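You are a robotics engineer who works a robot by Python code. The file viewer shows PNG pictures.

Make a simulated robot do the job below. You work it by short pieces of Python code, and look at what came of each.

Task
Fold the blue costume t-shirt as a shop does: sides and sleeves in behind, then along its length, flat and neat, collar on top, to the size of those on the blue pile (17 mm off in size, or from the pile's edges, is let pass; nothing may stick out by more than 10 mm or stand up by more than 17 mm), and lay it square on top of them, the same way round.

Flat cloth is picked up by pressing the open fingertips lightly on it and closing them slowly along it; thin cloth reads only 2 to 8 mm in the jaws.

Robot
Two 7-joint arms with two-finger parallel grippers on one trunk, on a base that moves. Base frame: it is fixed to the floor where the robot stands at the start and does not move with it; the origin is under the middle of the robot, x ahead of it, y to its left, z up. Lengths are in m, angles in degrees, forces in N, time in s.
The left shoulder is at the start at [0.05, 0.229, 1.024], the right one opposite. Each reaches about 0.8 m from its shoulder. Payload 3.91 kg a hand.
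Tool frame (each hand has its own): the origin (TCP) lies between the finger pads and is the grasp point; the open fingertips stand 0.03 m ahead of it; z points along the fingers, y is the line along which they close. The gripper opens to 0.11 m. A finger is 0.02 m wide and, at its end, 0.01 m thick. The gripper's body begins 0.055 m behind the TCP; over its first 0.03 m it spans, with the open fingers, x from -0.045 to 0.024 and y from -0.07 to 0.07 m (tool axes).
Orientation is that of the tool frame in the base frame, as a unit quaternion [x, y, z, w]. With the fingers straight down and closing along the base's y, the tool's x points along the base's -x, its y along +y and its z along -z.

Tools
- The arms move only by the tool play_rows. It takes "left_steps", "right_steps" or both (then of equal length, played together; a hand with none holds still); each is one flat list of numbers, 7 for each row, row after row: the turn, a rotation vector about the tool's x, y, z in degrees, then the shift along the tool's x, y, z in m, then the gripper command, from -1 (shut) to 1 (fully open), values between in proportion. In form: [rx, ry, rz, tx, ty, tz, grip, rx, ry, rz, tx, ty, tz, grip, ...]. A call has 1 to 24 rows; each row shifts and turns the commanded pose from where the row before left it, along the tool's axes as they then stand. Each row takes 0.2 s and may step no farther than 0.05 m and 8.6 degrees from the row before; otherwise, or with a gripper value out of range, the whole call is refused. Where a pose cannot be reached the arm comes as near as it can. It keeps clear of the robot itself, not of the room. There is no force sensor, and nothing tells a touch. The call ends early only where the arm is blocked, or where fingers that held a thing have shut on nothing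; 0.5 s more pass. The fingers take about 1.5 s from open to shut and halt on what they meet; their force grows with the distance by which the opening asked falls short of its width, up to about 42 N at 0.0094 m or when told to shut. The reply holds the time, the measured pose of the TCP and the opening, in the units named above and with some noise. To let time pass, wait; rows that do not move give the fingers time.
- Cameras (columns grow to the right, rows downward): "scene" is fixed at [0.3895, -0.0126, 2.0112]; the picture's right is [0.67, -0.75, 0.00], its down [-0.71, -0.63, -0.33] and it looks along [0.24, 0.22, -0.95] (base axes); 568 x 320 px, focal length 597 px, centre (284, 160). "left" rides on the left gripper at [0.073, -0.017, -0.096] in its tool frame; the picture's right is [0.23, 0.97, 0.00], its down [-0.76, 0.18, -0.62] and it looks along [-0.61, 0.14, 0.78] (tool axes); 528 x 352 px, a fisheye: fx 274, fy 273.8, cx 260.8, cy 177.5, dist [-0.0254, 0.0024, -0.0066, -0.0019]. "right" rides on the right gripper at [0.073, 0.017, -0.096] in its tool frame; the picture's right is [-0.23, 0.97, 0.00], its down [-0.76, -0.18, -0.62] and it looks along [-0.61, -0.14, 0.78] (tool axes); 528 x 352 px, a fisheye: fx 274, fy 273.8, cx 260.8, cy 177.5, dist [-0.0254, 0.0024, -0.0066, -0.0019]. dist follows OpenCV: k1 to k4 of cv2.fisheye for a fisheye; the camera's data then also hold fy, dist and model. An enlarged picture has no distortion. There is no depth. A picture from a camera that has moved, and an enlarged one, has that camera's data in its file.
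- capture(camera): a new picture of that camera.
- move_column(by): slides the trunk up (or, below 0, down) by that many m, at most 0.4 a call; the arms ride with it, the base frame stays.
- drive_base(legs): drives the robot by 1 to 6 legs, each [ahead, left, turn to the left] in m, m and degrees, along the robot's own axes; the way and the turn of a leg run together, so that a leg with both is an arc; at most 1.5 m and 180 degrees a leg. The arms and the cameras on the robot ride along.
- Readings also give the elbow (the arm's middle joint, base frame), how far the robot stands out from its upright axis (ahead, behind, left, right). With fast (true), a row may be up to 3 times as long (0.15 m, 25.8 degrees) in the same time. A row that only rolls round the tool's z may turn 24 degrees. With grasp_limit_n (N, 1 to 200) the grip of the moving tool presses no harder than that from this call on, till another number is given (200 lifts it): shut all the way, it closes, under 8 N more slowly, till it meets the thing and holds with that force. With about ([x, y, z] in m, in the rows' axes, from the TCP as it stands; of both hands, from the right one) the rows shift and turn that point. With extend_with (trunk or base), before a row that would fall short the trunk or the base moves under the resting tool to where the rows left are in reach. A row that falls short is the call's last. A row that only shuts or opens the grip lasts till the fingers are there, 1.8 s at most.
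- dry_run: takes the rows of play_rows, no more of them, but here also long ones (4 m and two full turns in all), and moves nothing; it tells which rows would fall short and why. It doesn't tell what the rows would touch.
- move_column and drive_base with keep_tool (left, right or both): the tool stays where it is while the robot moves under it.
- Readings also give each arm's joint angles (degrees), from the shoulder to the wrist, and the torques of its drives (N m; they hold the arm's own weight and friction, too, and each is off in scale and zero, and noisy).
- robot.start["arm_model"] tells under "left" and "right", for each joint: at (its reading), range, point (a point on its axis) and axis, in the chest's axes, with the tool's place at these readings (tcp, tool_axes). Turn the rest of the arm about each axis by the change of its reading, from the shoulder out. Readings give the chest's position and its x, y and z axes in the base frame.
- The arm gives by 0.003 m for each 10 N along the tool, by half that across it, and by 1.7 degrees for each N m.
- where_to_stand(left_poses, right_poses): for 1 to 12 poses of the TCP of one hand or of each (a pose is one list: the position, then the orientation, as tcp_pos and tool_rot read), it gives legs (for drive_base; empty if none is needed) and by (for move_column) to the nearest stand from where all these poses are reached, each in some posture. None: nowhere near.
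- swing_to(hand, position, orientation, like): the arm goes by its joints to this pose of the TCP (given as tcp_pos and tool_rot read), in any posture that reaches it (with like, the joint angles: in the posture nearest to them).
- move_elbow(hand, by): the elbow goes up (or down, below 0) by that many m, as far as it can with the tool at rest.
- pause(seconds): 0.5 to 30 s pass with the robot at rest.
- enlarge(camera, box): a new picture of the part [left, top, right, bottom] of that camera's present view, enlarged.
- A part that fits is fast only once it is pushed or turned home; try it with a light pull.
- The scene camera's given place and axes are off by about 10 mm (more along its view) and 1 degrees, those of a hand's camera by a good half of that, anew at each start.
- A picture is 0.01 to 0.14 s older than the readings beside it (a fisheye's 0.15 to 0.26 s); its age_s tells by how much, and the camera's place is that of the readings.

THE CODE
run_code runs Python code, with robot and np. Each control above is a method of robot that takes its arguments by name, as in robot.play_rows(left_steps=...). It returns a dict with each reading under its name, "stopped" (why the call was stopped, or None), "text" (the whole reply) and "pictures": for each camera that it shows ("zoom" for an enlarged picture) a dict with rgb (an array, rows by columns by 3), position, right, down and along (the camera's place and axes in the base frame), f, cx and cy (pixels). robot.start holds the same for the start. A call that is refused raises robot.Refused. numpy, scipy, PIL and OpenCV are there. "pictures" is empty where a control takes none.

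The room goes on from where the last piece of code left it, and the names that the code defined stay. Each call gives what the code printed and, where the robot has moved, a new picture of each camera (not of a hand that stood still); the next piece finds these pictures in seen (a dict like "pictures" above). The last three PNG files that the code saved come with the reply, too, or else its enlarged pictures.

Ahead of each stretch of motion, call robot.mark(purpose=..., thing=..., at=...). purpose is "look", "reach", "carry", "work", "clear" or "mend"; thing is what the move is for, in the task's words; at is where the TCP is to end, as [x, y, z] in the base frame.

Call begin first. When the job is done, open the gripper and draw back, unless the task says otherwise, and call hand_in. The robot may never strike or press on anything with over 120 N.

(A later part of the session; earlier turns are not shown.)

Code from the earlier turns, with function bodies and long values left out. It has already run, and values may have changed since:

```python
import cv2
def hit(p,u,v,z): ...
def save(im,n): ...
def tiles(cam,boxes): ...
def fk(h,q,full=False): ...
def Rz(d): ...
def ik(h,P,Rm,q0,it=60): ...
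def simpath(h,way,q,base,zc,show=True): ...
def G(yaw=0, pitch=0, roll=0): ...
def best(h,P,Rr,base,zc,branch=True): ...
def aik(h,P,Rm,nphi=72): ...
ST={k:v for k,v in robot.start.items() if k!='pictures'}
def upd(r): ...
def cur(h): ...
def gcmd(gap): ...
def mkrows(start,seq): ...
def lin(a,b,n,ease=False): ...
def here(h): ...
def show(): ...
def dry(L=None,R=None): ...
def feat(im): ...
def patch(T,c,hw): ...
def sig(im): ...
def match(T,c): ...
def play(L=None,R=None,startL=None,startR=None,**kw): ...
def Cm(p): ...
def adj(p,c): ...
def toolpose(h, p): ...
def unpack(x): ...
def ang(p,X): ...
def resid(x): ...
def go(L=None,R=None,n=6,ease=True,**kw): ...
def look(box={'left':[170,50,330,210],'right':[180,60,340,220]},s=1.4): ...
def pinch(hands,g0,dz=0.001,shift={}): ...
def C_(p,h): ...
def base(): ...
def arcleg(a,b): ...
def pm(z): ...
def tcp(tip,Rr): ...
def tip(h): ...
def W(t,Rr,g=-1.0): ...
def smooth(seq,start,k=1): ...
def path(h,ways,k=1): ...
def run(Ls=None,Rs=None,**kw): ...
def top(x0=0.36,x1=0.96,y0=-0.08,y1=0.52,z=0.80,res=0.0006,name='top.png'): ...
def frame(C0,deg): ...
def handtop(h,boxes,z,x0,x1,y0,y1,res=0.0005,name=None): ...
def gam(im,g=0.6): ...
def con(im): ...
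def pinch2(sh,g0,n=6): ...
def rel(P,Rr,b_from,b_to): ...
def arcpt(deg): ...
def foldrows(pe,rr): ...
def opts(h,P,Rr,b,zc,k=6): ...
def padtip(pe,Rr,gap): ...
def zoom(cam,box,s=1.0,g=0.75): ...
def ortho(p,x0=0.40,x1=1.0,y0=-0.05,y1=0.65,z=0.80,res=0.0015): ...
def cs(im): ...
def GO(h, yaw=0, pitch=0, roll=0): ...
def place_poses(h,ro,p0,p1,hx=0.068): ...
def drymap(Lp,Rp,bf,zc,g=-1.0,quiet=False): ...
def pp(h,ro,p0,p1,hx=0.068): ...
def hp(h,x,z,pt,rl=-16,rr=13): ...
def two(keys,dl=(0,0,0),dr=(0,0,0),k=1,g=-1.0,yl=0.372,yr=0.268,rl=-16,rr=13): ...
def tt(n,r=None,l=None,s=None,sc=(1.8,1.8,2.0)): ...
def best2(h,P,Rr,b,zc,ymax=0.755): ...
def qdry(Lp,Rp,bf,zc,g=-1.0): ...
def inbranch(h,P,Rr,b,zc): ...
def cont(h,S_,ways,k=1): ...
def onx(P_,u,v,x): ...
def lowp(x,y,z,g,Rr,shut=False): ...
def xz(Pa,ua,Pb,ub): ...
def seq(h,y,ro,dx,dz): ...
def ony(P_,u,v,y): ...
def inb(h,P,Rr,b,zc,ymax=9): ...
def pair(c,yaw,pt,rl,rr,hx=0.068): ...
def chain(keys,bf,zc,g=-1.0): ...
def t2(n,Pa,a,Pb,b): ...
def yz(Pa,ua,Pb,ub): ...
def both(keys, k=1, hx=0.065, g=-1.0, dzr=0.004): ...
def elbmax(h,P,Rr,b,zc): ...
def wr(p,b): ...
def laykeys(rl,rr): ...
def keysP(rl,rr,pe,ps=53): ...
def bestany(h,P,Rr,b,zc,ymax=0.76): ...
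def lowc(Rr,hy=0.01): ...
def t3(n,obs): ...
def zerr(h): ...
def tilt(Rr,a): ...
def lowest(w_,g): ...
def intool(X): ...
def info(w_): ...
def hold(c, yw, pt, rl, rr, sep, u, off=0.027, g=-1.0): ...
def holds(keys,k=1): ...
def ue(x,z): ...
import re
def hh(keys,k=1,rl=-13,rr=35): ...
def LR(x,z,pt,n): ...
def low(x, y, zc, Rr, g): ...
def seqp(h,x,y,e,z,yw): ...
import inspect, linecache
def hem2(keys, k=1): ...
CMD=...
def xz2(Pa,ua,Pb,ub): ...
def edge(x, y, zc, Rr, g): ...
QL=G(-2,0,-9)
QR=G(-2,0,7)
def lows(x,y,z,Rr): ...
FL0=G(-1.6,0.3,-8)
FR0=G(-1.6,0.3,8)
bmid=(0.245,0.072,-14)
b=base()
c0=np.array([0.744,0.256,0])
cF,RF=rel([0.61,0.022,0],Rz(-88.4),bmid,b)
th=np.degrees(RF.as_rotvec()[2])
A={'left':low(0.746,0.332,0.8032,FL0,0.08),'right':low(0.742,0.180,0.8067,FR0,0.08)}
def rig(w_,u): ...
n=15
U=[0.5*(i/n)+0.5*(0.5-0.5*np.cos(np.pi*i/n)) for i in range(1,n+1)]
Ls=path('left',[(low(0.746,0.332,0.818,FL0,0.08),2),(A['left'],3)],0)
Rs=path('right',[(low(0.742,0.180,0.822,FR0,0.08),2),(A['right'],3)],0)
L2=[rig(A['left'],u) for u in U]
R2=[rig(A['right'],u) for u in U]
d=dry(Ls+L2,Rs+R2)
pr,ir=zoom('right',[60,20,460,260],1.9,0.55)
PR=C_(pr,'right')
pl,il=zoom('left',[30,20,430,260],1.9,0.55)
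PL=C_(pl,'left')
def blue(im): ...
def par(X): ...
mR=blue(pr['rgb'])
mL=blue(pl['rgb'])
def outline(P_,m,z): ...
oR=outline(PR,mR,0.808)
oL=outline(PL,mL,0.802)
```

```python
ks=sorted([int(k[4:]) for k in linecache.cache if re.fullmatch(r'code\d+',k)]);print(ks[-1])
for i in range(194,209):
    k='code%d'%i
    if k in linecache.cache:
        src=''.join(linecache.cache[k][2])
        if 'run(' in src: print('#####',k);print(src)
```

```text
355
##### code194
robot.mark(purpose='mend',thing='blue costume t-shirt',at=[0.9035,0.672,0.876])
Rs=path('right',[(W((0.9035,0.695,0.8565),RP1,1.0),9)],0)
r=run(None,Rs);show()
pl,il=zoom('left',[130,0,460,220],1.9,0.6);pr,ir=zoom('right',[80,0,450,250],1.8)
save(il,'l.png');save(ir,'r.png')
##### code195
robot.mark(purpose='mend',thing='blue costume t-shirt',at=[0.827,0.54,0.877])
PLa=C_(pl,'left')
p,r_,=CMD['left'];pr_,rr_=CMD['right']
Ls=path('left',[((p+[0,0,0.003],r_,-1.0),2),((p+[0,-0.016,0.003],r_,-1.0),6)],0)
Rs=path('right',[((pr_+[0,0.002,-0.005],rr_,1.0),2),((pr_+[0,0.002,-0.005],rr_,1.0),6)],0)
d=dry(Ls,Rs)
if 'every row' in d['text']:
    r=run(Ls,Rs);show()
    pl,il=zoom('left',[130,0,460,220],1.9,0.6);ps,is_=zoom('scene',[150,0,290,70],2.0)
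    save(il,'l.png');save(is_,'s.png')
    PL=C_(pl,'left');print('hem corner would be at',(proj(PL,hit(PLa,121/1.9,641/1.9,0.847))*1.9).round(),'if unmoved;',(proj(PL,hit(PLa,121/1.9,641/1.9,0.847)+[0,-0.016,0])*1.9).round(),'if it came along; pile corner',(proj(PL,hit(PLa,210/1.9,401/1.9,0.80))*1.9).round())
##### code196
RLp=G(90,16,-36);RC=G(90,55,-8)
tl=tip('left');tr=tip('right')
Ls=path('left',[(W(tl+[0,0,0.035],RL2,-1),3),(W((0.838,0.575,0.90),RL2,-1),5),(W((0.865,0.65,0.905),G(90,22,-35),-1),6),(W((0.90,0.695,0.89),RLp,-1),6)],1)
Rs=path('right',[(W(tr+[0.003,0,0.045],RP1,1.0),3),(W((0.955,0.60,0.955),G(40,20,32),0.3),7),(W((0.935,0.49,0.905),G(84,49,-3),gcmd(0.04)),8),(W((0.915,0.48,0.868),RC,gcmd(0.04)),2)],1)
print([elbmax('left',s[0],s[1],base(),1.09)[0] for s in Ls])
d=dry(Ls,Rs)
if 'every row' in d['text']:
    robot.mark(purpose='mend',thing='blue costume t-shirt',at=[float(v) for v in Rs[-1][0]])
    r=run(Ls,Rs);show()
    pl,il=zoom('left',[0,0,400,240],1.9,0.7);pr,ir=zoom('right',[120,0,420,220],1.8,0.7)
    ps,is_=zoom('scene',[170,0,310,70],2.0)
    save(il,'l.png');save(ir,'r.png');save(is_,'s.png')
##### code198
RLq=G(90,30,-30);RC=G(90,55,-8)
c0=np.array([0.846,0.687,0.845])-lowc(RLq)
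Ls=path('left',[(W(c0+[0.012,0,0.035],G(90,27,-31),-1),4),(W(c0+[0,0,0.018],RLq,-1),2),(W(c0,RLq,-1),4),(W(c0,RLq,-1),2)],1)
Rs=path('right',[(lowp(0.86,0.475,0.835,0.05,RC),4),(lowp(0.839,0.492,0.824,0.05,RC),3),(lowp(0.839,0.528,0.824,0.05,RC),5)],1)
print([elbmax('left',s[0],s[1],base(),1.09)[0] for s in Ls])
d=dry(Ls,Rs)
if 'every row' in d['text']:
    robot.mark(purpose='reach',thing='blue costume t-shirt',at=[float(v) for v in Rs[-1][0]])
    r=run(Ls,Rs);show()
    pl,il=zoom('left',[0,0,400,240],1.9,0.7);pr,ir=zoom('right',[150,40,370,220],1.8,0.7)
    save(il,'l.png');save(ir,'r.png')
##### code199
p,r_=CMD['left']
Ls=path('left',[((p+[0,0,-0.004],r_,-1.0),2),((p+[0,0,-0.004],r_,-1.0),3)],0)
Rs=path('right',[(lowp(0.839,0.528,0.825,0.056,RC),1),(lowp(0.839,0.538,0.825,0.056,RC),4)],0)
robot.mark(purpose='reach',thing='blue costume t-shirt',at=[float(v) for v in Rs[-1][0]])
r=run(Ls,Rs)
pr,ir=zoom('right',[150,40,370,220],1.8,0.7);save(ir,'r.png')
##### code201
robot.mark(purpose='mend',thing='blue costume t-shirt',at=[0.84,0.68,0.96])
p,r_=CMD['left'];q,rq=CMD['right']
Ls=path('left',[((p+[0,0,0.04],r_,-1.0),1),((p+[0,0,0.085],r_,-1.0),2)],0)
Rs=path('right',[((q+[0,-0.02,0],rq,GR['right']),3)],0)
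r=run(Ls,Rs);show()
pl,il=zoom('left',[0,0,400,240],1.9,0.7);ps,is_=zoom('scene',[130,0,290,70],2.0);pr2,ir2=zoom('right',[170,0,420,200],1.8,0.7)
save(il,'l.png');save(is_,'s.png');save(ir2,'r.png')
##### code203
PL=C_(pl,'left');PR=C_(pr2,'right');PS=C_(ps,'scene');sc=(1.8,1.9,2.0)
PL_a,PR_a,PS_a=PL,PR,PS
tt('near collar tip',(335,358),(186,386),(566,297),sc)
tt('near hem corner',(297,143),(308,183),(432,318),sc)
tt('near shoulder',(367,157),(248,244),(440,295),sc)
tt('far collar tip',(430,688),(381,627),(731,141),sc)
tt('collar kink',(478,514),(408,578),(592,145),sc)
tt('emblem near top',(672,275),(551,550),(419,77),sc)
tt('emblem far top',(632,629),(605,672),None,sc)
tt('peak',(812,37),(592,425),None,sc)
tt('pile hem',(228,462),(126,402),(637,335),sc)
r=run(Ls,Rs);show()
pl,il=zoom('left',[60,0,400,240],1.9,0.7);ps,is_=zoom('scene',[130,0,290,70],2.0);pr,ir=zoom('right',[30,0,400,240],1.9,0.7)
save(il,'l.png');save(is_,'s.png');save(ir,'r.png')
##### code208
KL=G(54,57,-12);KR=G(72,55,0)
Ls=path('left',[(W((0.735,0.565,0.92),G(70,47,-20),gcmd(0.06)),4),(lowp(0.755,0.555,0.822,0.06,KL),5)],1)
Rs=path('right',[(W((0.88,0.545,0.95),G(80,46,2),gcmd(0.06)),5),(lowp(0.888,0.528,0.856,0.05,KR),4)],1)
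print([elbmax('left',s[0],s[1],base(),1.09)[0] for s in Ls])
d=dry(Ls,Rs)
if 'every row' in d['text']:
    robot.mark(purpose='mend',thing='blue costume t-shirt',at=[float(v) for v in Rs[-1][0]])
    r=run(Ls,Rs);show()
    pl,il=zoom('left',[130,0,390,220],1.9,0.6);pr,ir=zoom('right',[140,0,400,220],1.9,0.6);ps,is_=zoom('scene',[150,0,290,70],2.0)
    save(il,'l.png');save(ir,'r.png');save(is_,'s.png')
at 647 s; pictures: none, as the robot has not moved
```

```python
cE=np.array([0.795,0.268,0]);thE=2.0
def rig2(w_,u):
    q=Rz(th+(thE-th)*u);return (q.apply(w_[0]-c0)+cF+(cE-cF)*u,q*w_[1],w_[2])
L2=[rig2(A['left'],u) for u in U];R2=[rig2(A['right'],u) for u in U]
d=dry(L2,R2)
if 'every row' in d['text']:
    robot.mark(purpose='mend',thing='blue costume t-shirt (turn it back to redo the right side fold)',at=[0.795,0.348,0.835])
    r=run(L2,R2)
    tl,tr=tip('left'),tip('right');rl_,rr_=CMD['left'][1],CMD['right'][1]
    Ls=path('left',[(W(tl+[0,0,0.022],rl_,gcmd(0.08)),2),(W([0.83,0.335,0.855],G(0,0,-10),gcmd(0.055)),2),(W([0.875,0.315,0.865],G(0,0,-12),gcmd(0.034)),3)],1)
    Rs=path('right',[(W(tr+[0,0,0.022],rr_,gcmd(0.08)),2),(W([0.795,0.16,0.86],G(0,0,10),gcmd(0.06)),2),(W([0.80,0.10,0.875],G(0,0,14),gcmd(0.034)),3)],1)
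    d=dry(Ls,Rs)
    if 'every row' in d['text']:
        r=run(Ls,Rs);show()
        T=top(0.61,0.95,0.07,0.44,0.81,0.0004)
        p2,i2=zoom('left',[150,60,330,240],1.7,0.5);save(i2,'z2.png')
        p1,i1=zoom('right',[120,0,400,120],1.7,0.5);save(i1,'z1.png')
```

```text
every row is in reach
left at [0.7936 0.3478 0.8372] err mm [-0.6 -0.4  2.6] deg [-0.1  0.2  0.2] gap 0.0798 tq [14.88, 0.28, 5.58, -0.59, 0.05, 0.28, -0.02]
right at [0.7931 0.1882 0.841 ] err mm [-2.4  0.4  2.9] deg [ 0.1  0.1 -0.3] gap 0.0798 tq [7.83, -0.05, 2.38, -0.86, -0.15, -0.3, -0.22]
every row is in reach
left at [0.8741 0.3202 0.8937] err mm [-0.9 -1.  -0.6] deg [-0.2  0.3 -0. ] gap 0.0338 tq [21.32, 0.6, 4.76, -0.33, 0.14, 0.24, 0.02]
right at [0.7992 0.0933 0.9042] err mm [-0.8  0.6  0.1] deg [ 0.2  0.3 -0.1] gap 0.0338 tq [9.49, -0.33, 3.66, -0.7, 0.31, -0.11, -0.19]
left [0.8741, 0.3202, 0.8937] [0.703, 0.703, -0.077, 0.073] gap 0.0338 q [87.5, 6.9, -99.0, 41.0, 106.0, -75.8, -58.5] tq [21.32, 0.6, 4.76, -0.33, 0.14, 0.24, 0.02] elb [0.617, 0.5081, 1.119]
right [0.7992, 0.0933, 0.9042] [0.702, 0.701, 0.086, -0.089] gap 0.0338 q [94.5, 36.7, -106.0, 80.1, -72.7, 68.4, -50.7] tq [9.49, -0.33, 3.66, -0.7, 0.31, -0.11, -0.19] elb [0.5701, -0.1381, 1.151]
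base [0.2608, 0.2601, 0.1] chest [0.2584, 0.2599, 1.1358] out [0.67, 0.3, 0.31, 0.47] t 652.5
at 652 s; pictures: scene, right, left, top.png, z2.png, z1.png
```

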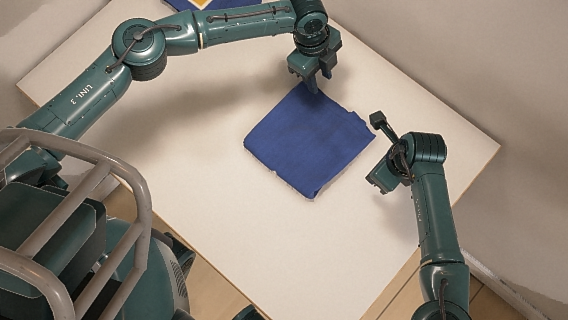

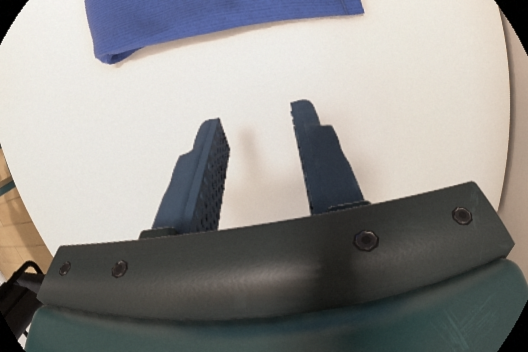

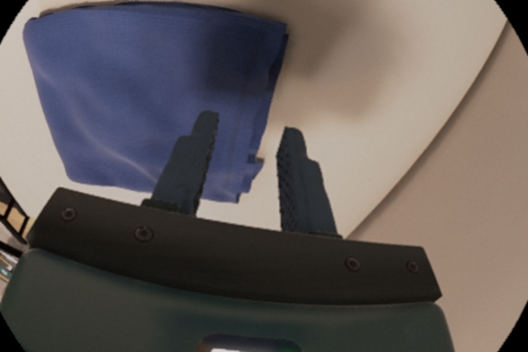

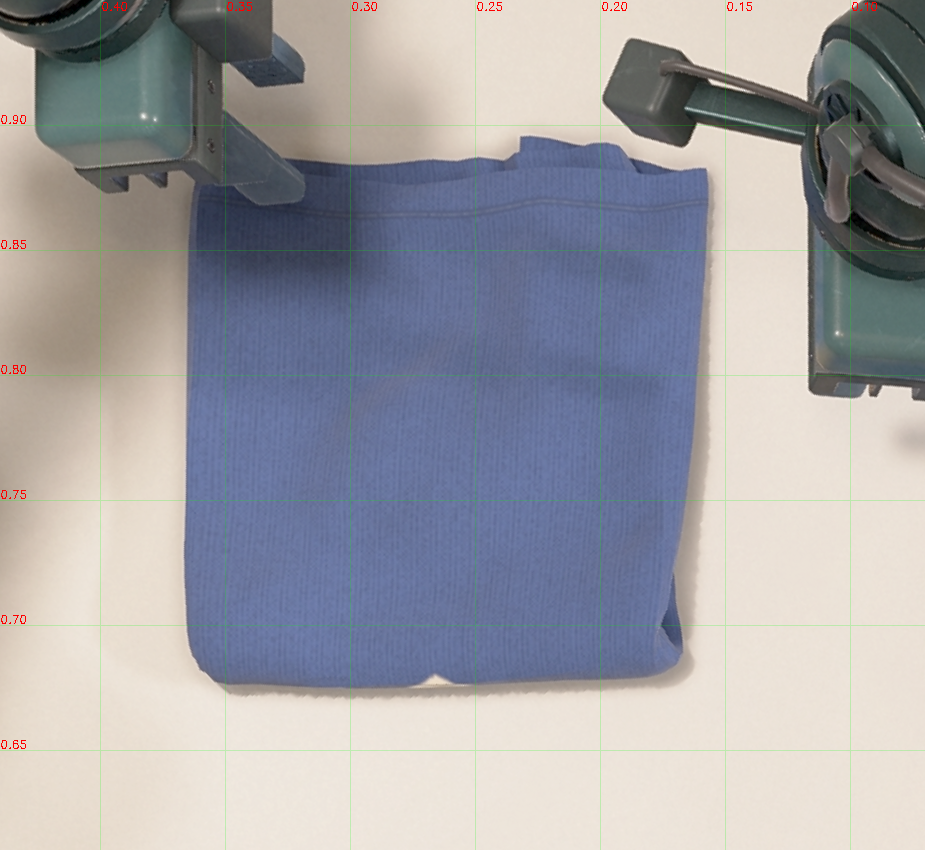

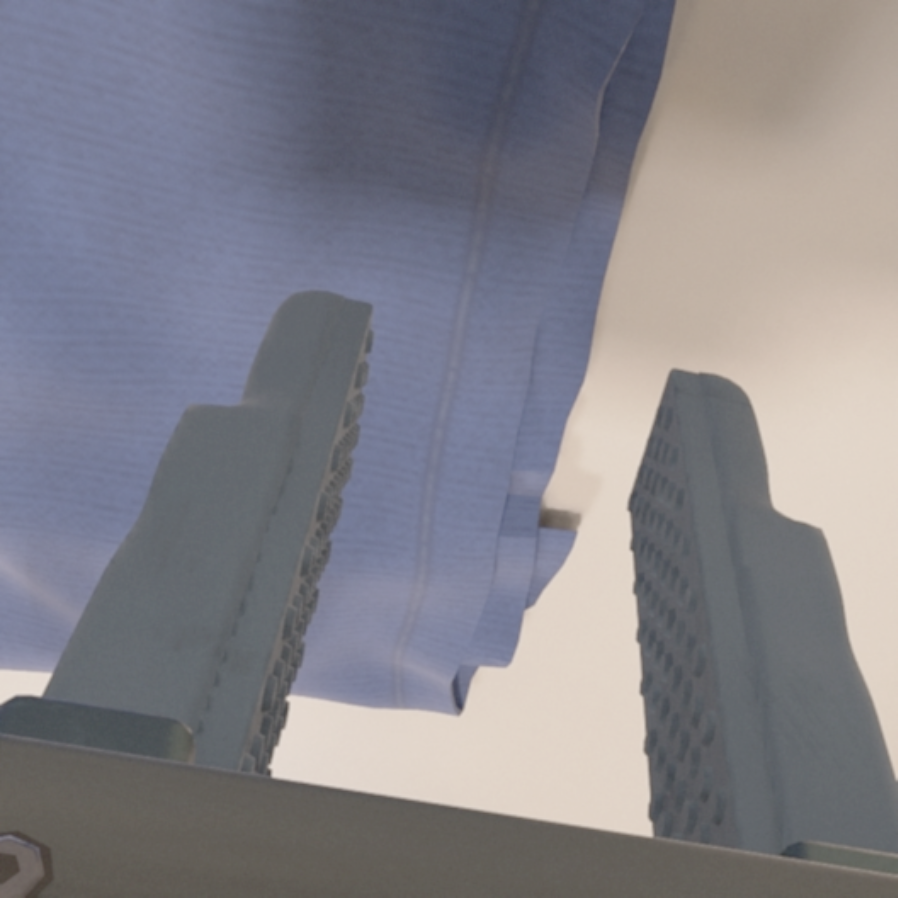

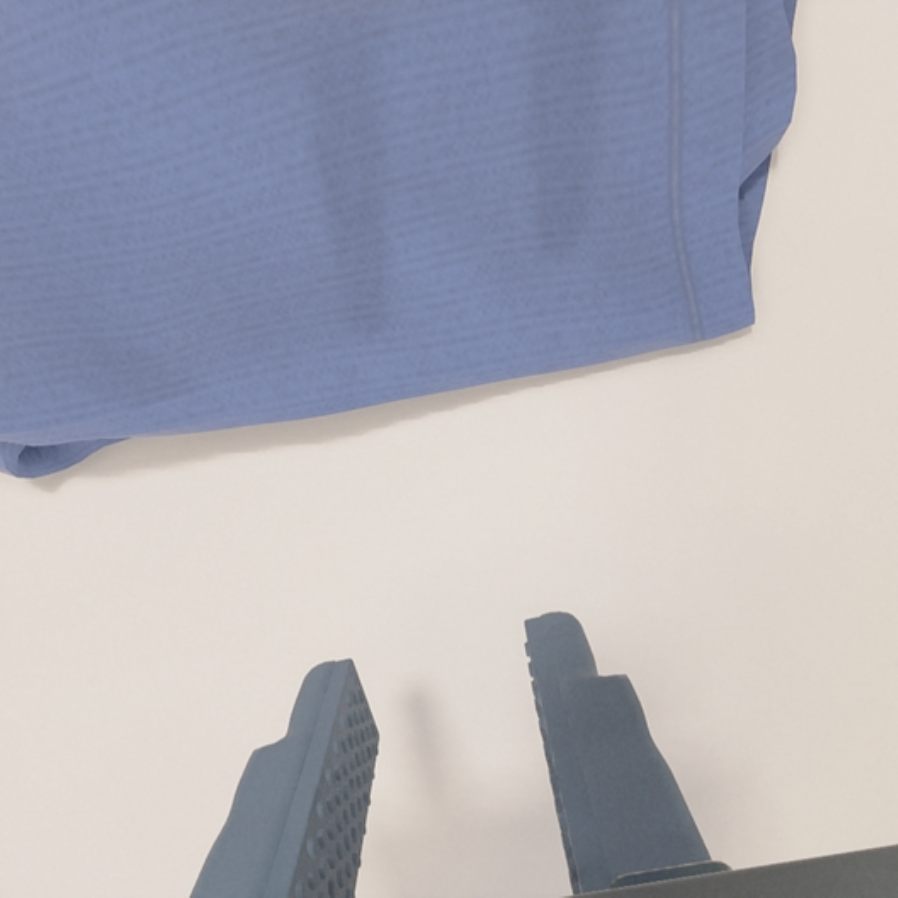

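```python
EP=G(1,-7,-2)
Ls=path('left',[(lowp(0.893,0.266,0.835,0.027,EP),4),(lowp(0.893,0.263,0.81,0.027,EP),2),(lowp(0.893,0.263,0.7978,0.027,EP),2)],1)
d=dry(Ls,None)
if 'every row' in d['text']:
    robot.mark(purpose='mend',thing='blue costume t-shirt (open the length fold)',at=[0.883,0.264,0.829])
    r=run(Ls,None)
    p2,i2=zoom('left',[170,60,330,220],1.7,0.45);save(i2,'z2.png')
```

```text
left hand would fall short: row 3, 4, 5, 6, 8 (row 3: the arm is stretched; short by 0.015 m and 3.0 degrees; no clear posture reaches the last pose from here; it does with the base 0.1 m ahead and 0.0 to the left; it does with the tool turned by [1.0, -30.0, 1.0] degrees about the base axes; with extend_with the robot looks for a place from which the rows are in reach)
at 652 s; pictures: scene
```

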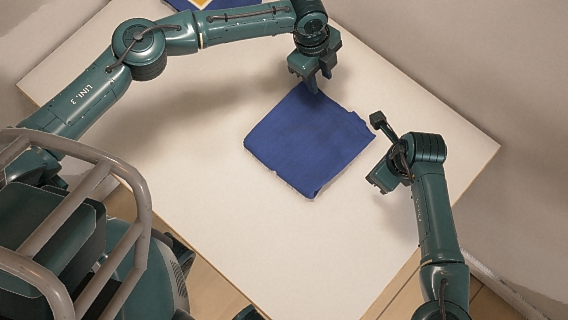

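```python
robot.mark(purpose='mend',thing='blue costume t-shirt (open the length fold)',at=[0.882,0.265,0.829])
r=upd(robot.drive_base(legs=[[0.024,0,0]]));CMD={}
EP=G(1,-4,-4)
Ls=path('left',[(lowp(0.893,0.266,0.835,0.027,EP),4),(lowp(0.893,0.263,0.81,0.027,EP),2),(lowp(0.893,0.263,0.798,0.027,EP),2)],1)
d=dry(Ls,None)
if 'every row' in d['text']:
    r=run(Ls,None);show()
    p2,i2=zoom('left',[170,60,330,220],1.7,0.45);save(i2,'z2.png')
```

```text
every row is in reach
left at [0.8786 0.2651 0.8309] err mm [-3.   0.2  2.1] deg [-0.1 -0.1  0.2] gap 0.0274 tq [17.66, -0.52, 0.52, -0.61, 0.12, -0.09, -0.01]
left [0.8786, 0.2651, 0.8309] [0.698, 0.714, -0.049, 0.002] gap 0.0274 q [78.5, -19.8, -108.4, 1.3, 109.5, -80.9, -68.5] tq [17.66, -0.52, 0.52, -0.61, 0.12, -0.09, -0.01] elb [0.6091, 0.3679, 1.073]
right [0.8219, 0.093, 0.9042] [0.703, 0.701, 0.086, -0.088] gap 0.0338 q [94.5, 36.6, -106.0, 80.1, -72.8, 68.4, -50.6] tq [9.6, -0.03, 3.91, -0.49, 0.36, -0.11, -0.18] elb [0.5931, -0.1369, 1.1511]
base [0.2806, 0.2612, 0.1] chest [0.2811, 0.2597, 1.1363] out [0.66, 0.3, 0.3, 0.47] t 656.1
at 656 s; pictures: scene, right, left, z2.png
```

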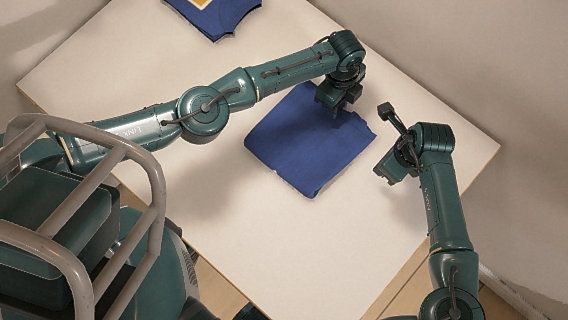

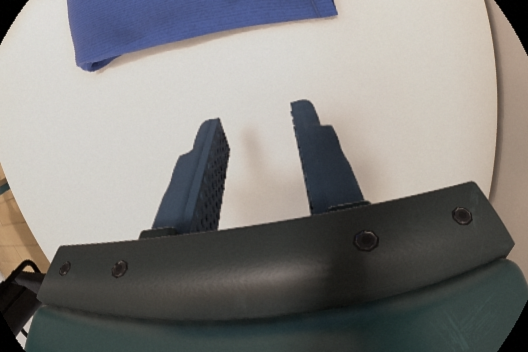

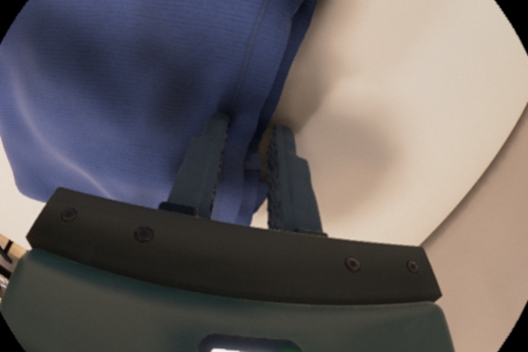

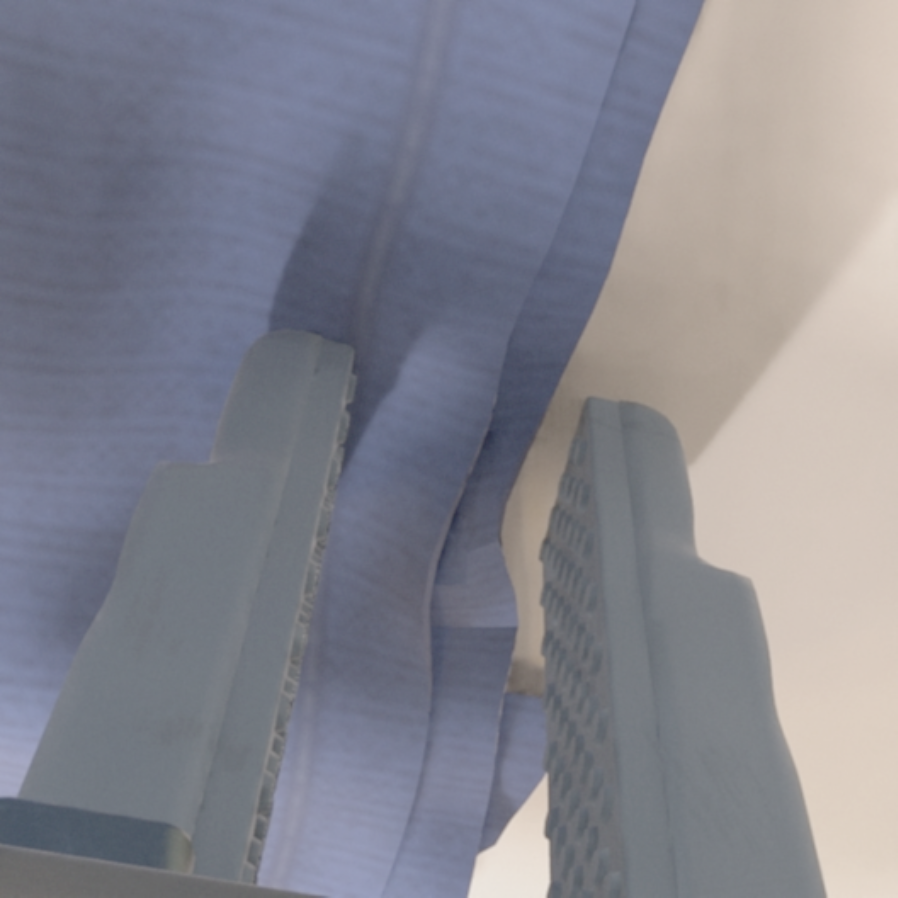

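```python
EP2=G(1,-5,-4)
Ls=path('left',[(lowp(0.877,0.263,0.7992,0.013,EP2),6),(lowp(0.8685,0.263,0.8008,0.004,EP2,True),1),(lowp(0.868,0.263,0.802,0.004,EP2,True),1)],0)
r=run(Ls,None);print(ST['left_finger_gap'])
if ST['left_finger_gap']>0.0012:
    r=run(path('left',[(W([0.862,0.263,0.825],G(1,-4,-4)),2),(W([0.853,0.263,0.855],G(1,-3,-4)),2)],0),None)
p2,i2=zoom('left',[120,20,380,230],1.7,0.5);save(i2,'z2.png')
p1,i1=zoom('right',[120,0,400,120],1.7,0.5);save(i1,'z1.png')
```

```text
left at [0.8682 0.2649 0.8322] err mm [-0.4 -0.2  0.2] deg [-0.  -0.1 -0. ] gap 0.003 tq [19.71, 0.17, 3.0, -0.56, 0.11, 0.01, 0.0]
0.003
left at [0.8549 0.2656 0.8857] err mm [0.4 0.5 0.8] deg [-0.   0.1  0.1] gap 0.003 tq [19.4, 0.05, 5.49, -0.76, 0.2, -0.12, -0.08]
at 659 s; pictures: scene, left, z2.png, z1.png
```

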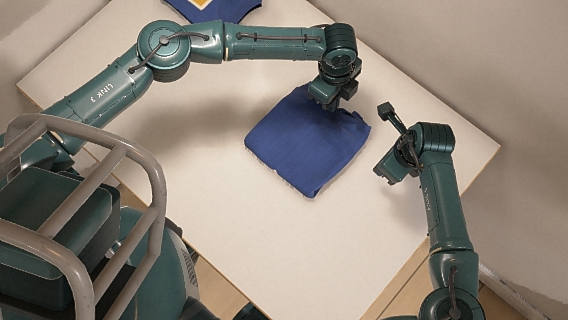

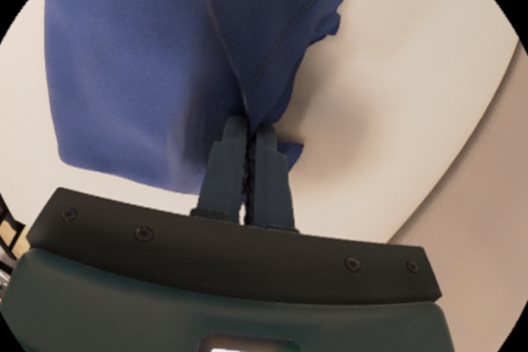

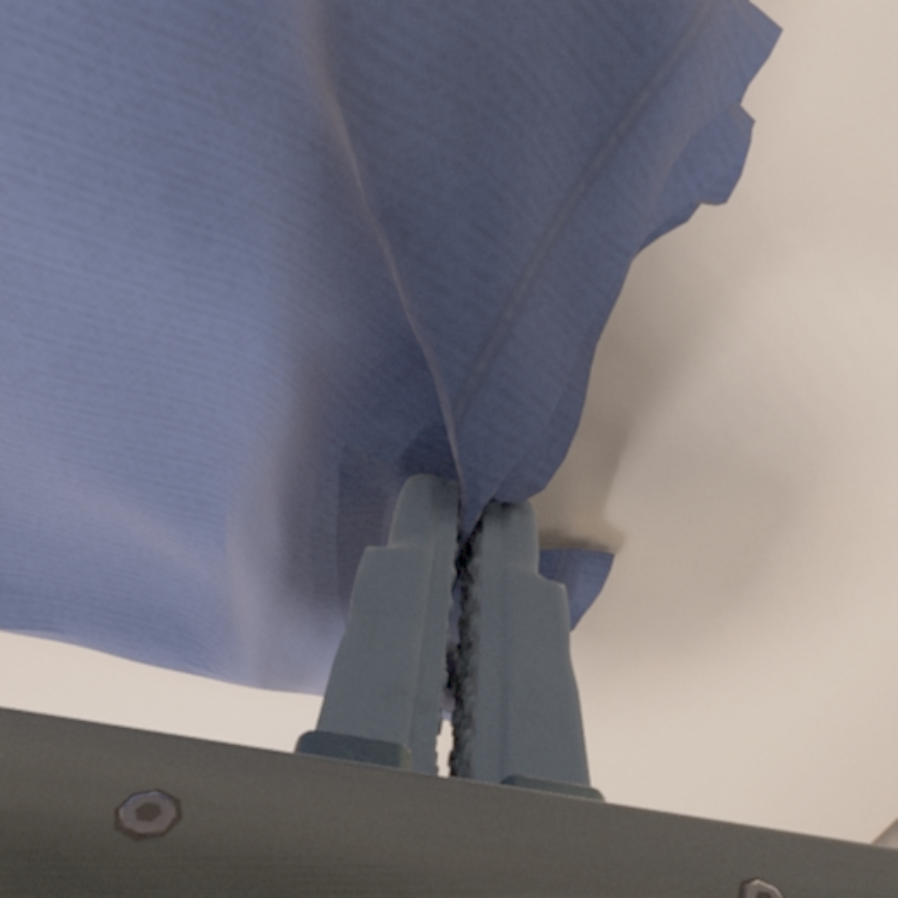

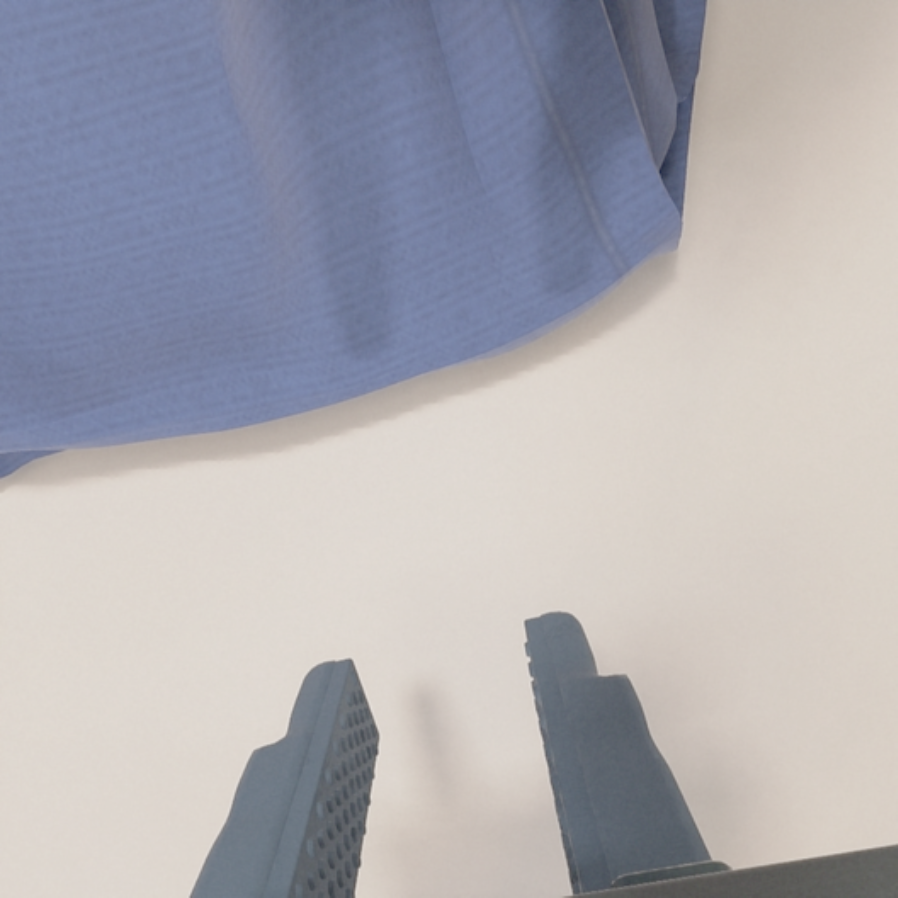

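```python
Ls=path('left',[(W([0.84,0.263,0.89],G(1,-2,-4)),2),(W([0.808,0.263,0.938],G(1,0,-4)),3),(W([0.765,0.263,0.972],G(1,0,-4)),3)],1)
r=run(Ls,None)
p2,i2=zoom('left',[100,20,400,230],1.7,0.5);save(i2,'z2.png')
p1,i1=zoom('right',[60,0,400,140],1.7,0.5);save(i1,'z1.png')
p3,i3=zoom('scene',[235,70,395,210],2.0,0.55);save(i3,'z3.png')
```

```text
left at [0.7643 0.2648 1.0028] err mm [-0.7 -0.3  0.9] deg [-0.  -0.1  0.1] gap 0.003 tq [17.22, 0.81, 7.47, -1.18, 0.16, -0.05, -0.09]
at 662 s; pictures: scene, left, z2.png, z1.png, z3.png
```

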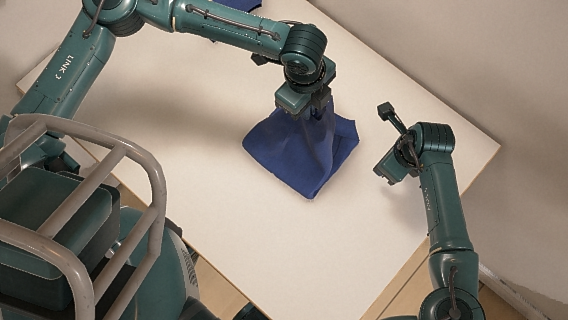

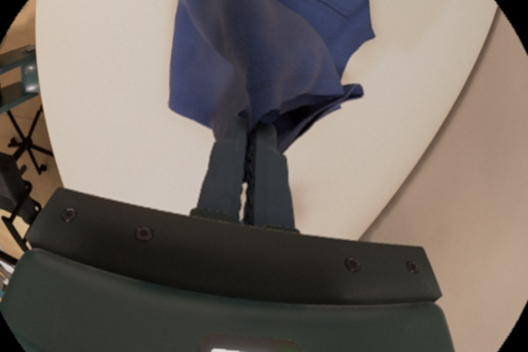

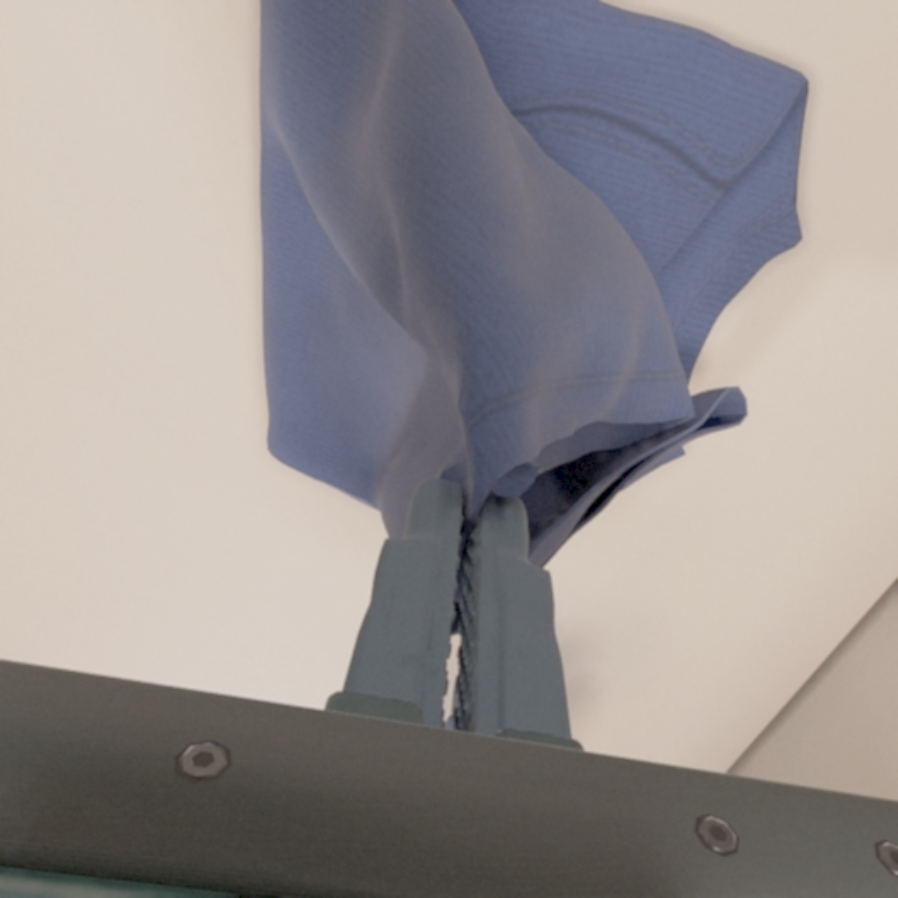

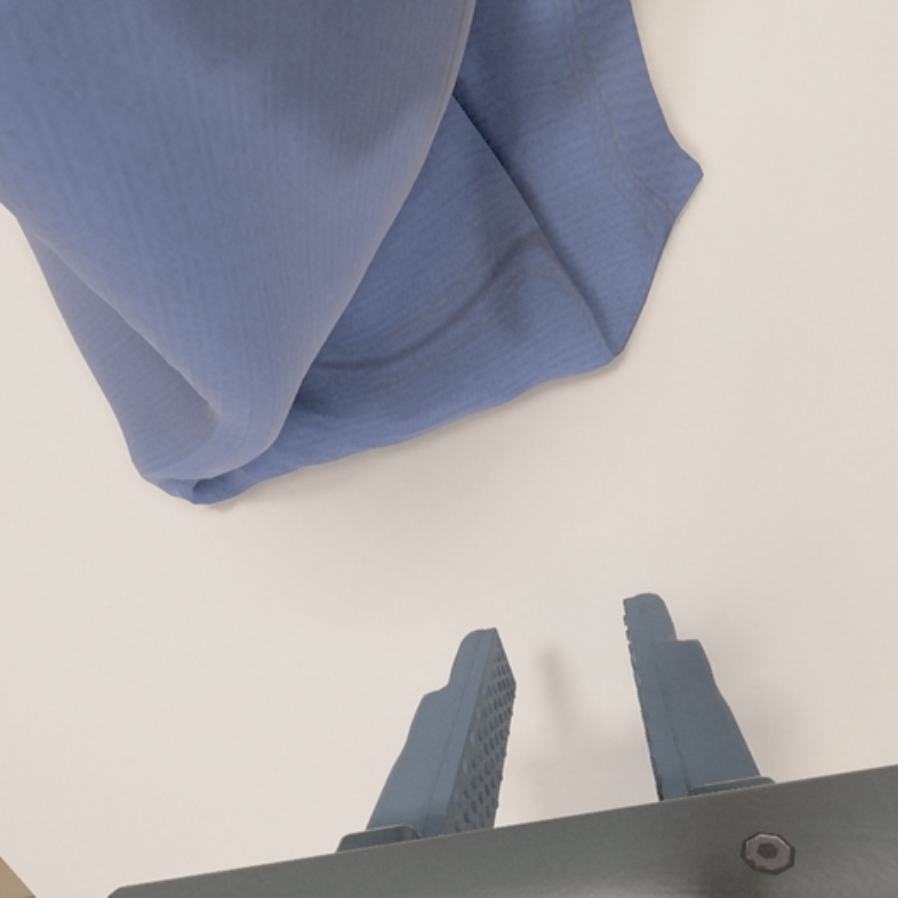

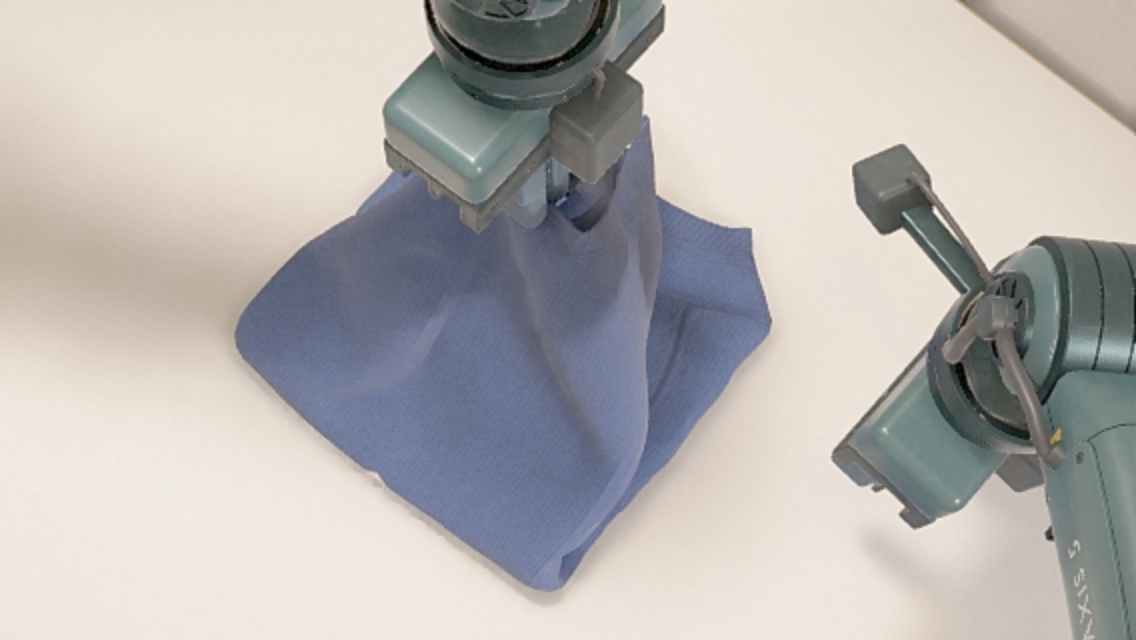

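```python
r=run(path('left',[(W([0.735,0.263,0.988],G(1,0,-4)),2)],0),None)
r=upd(robot.drive_base(legs=[arcleg(base(),(0.175,0.275,0))]));CMD={};print(tip('left'))
Ls=path('left',[(W([0.575,0.268,0.962],G(1,4,-6)),3),(W([0.528,0.268,0.918],G(1,10,-8)),3),(W([0.498,0.268,0.872],G(1,14,-10)),3)],1)
d=dry(Ls,None)
if 'every row' in d['text'] and not r['stopped']:
    r=run(Ls,None);show()
    p2,i2=zoom('left',[100,0,480,240],1.7,0.5);save(i2,'z2.png')
    T=top(0.42,0.95,0.06,0.48,0.803,0.0005)
```

```text
left at [0.7343 0.2649 1.0181] err mm [-0.7 -0.2  0.2] deg [-0.1 -0.   0.1] gap 0.003 tq [16.68, 0.89, 7.67, -1.36, 0.17, -0.06, -0.07]
[0.62831499 0.27608111 0.98857493]
every row is in reach
left at [0.4919 0.2722 0.9008] err mm [ 1.1 -0.9  0.1] deg [-0.1  0.2 -0.2] gap 0.003 tq [12.68, 1.2, 6.46, -0.13, -0.05, 0.15, -0.08]
left [0.4919, 0.2722, 0.9008] [0.702, 0.697, 0.024, 0.146] gap 0.003 q [100.0, 17.3, -110.1, 128.1, 69.3, -66.8, 25.7] tq [12.68, 1.2, 6.46, -0.13, -0.05, 0.15, -0.08] elb [0.5228, 0.578, 1.182]
right [0.7149, 0.1054, 0.9041] [0.705, 0.699, 0.086, -0.088] gap 0.0338 q [94.5, 36.6, -106.0, 80.1, -72.8, 68.3, -50.6] tq [9.14, -0.14, 4.11, -0.51, 0.38, -0.18, -0.18] elb [0.485, -0.1241, 1.1508]
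base [0.1741, 0.2783, -0.1] chest [0.1749, 0.2751, 1.1366] out [0.6, 0.3, 0.37, 0.47] t 667.4
at 668 s; pictures: scene, right, left, z2.png, top.png
```

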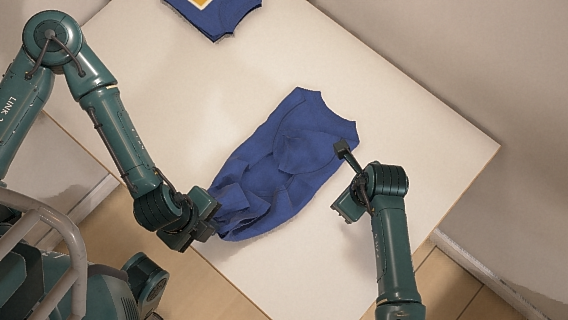

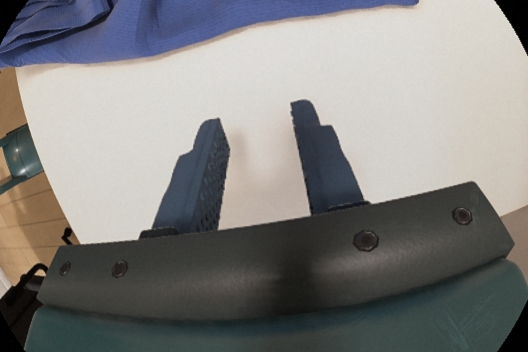

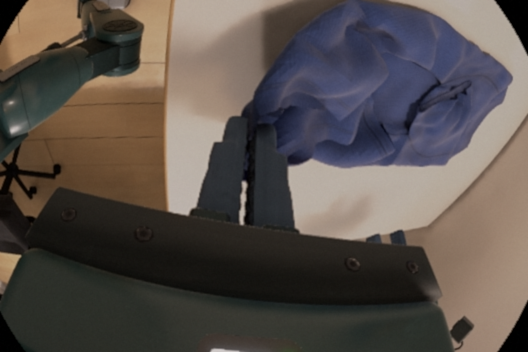

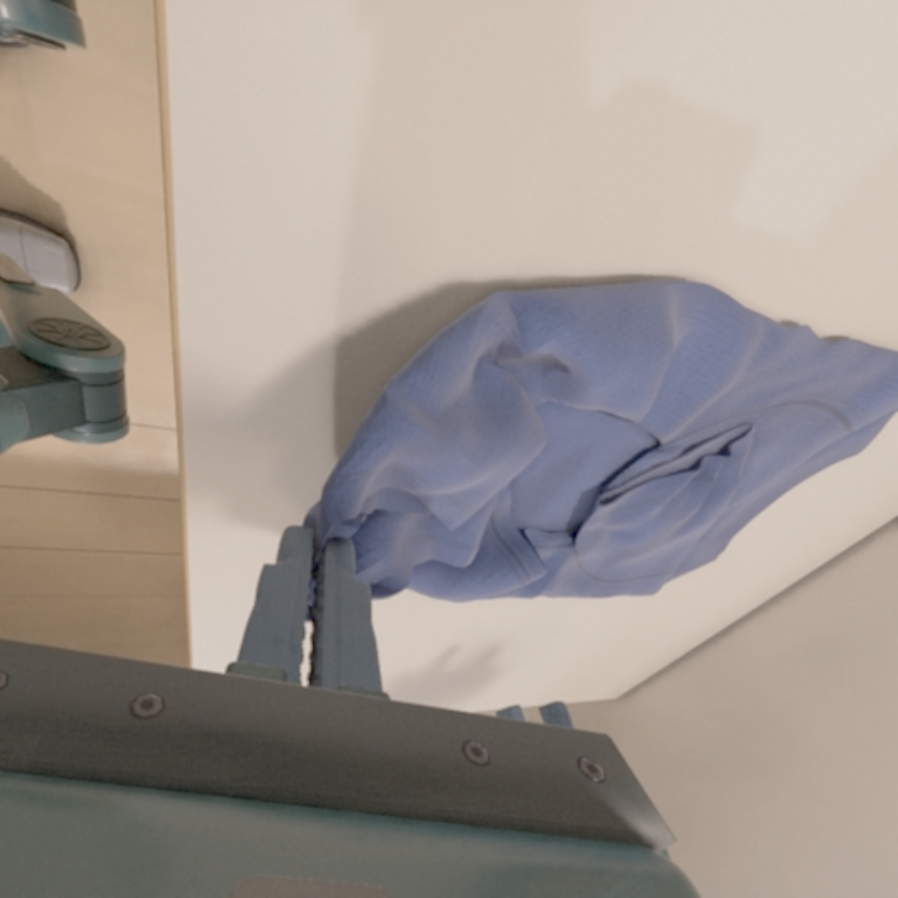

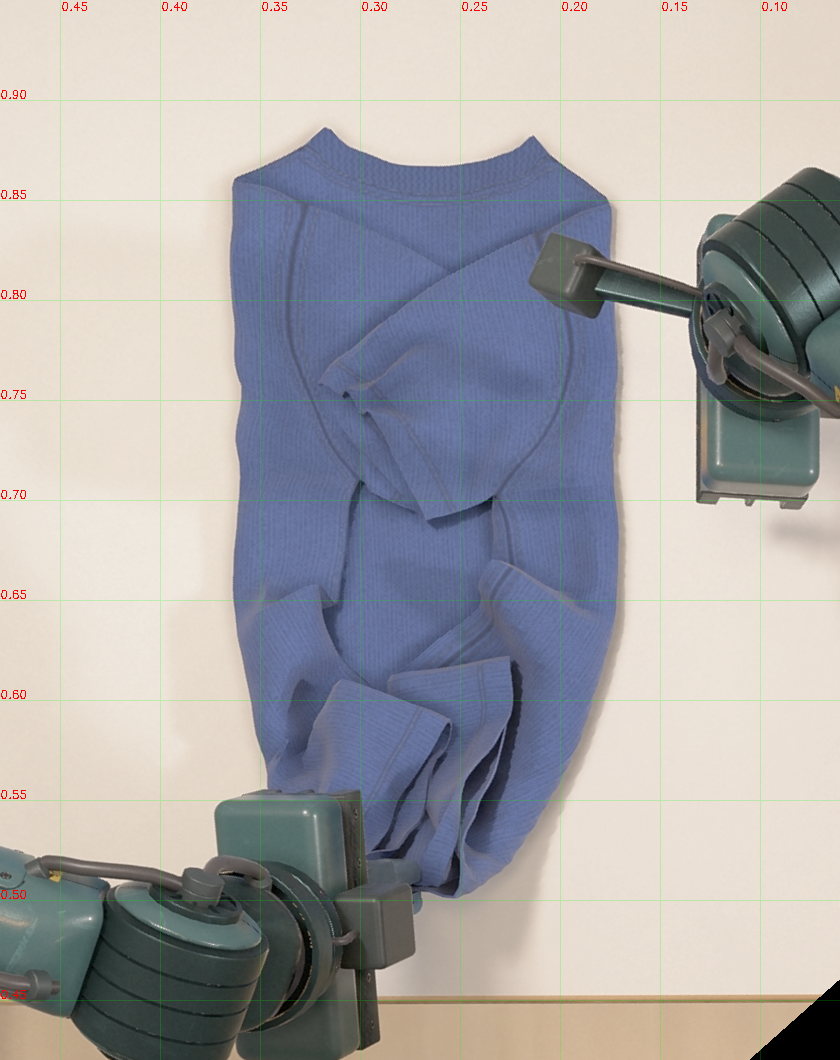

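```python
p2,i2=zoom('left',[230,60,390,200],1.8,0.5);save(i2,'z2.png')
p3,i3=zoom('scene',[200,160,290,250],2.4,0.55);save(i3,'z3.png')
p1,i1=zoom('right',[0,0,130,80],1.7,0.5);save(i1,'z1.png')
PR,PL,PS=C_(p1,'right'),C_(p2,'left'),C_(p3,'scene');print(PL['position'],PR['position'])
```

```text
[0.4608117  0.36137513 0.98073247] [0.73035732 0.14245301 1.00632441]
at 668 s; pictures: z2.png, z3.png, z1.png
```

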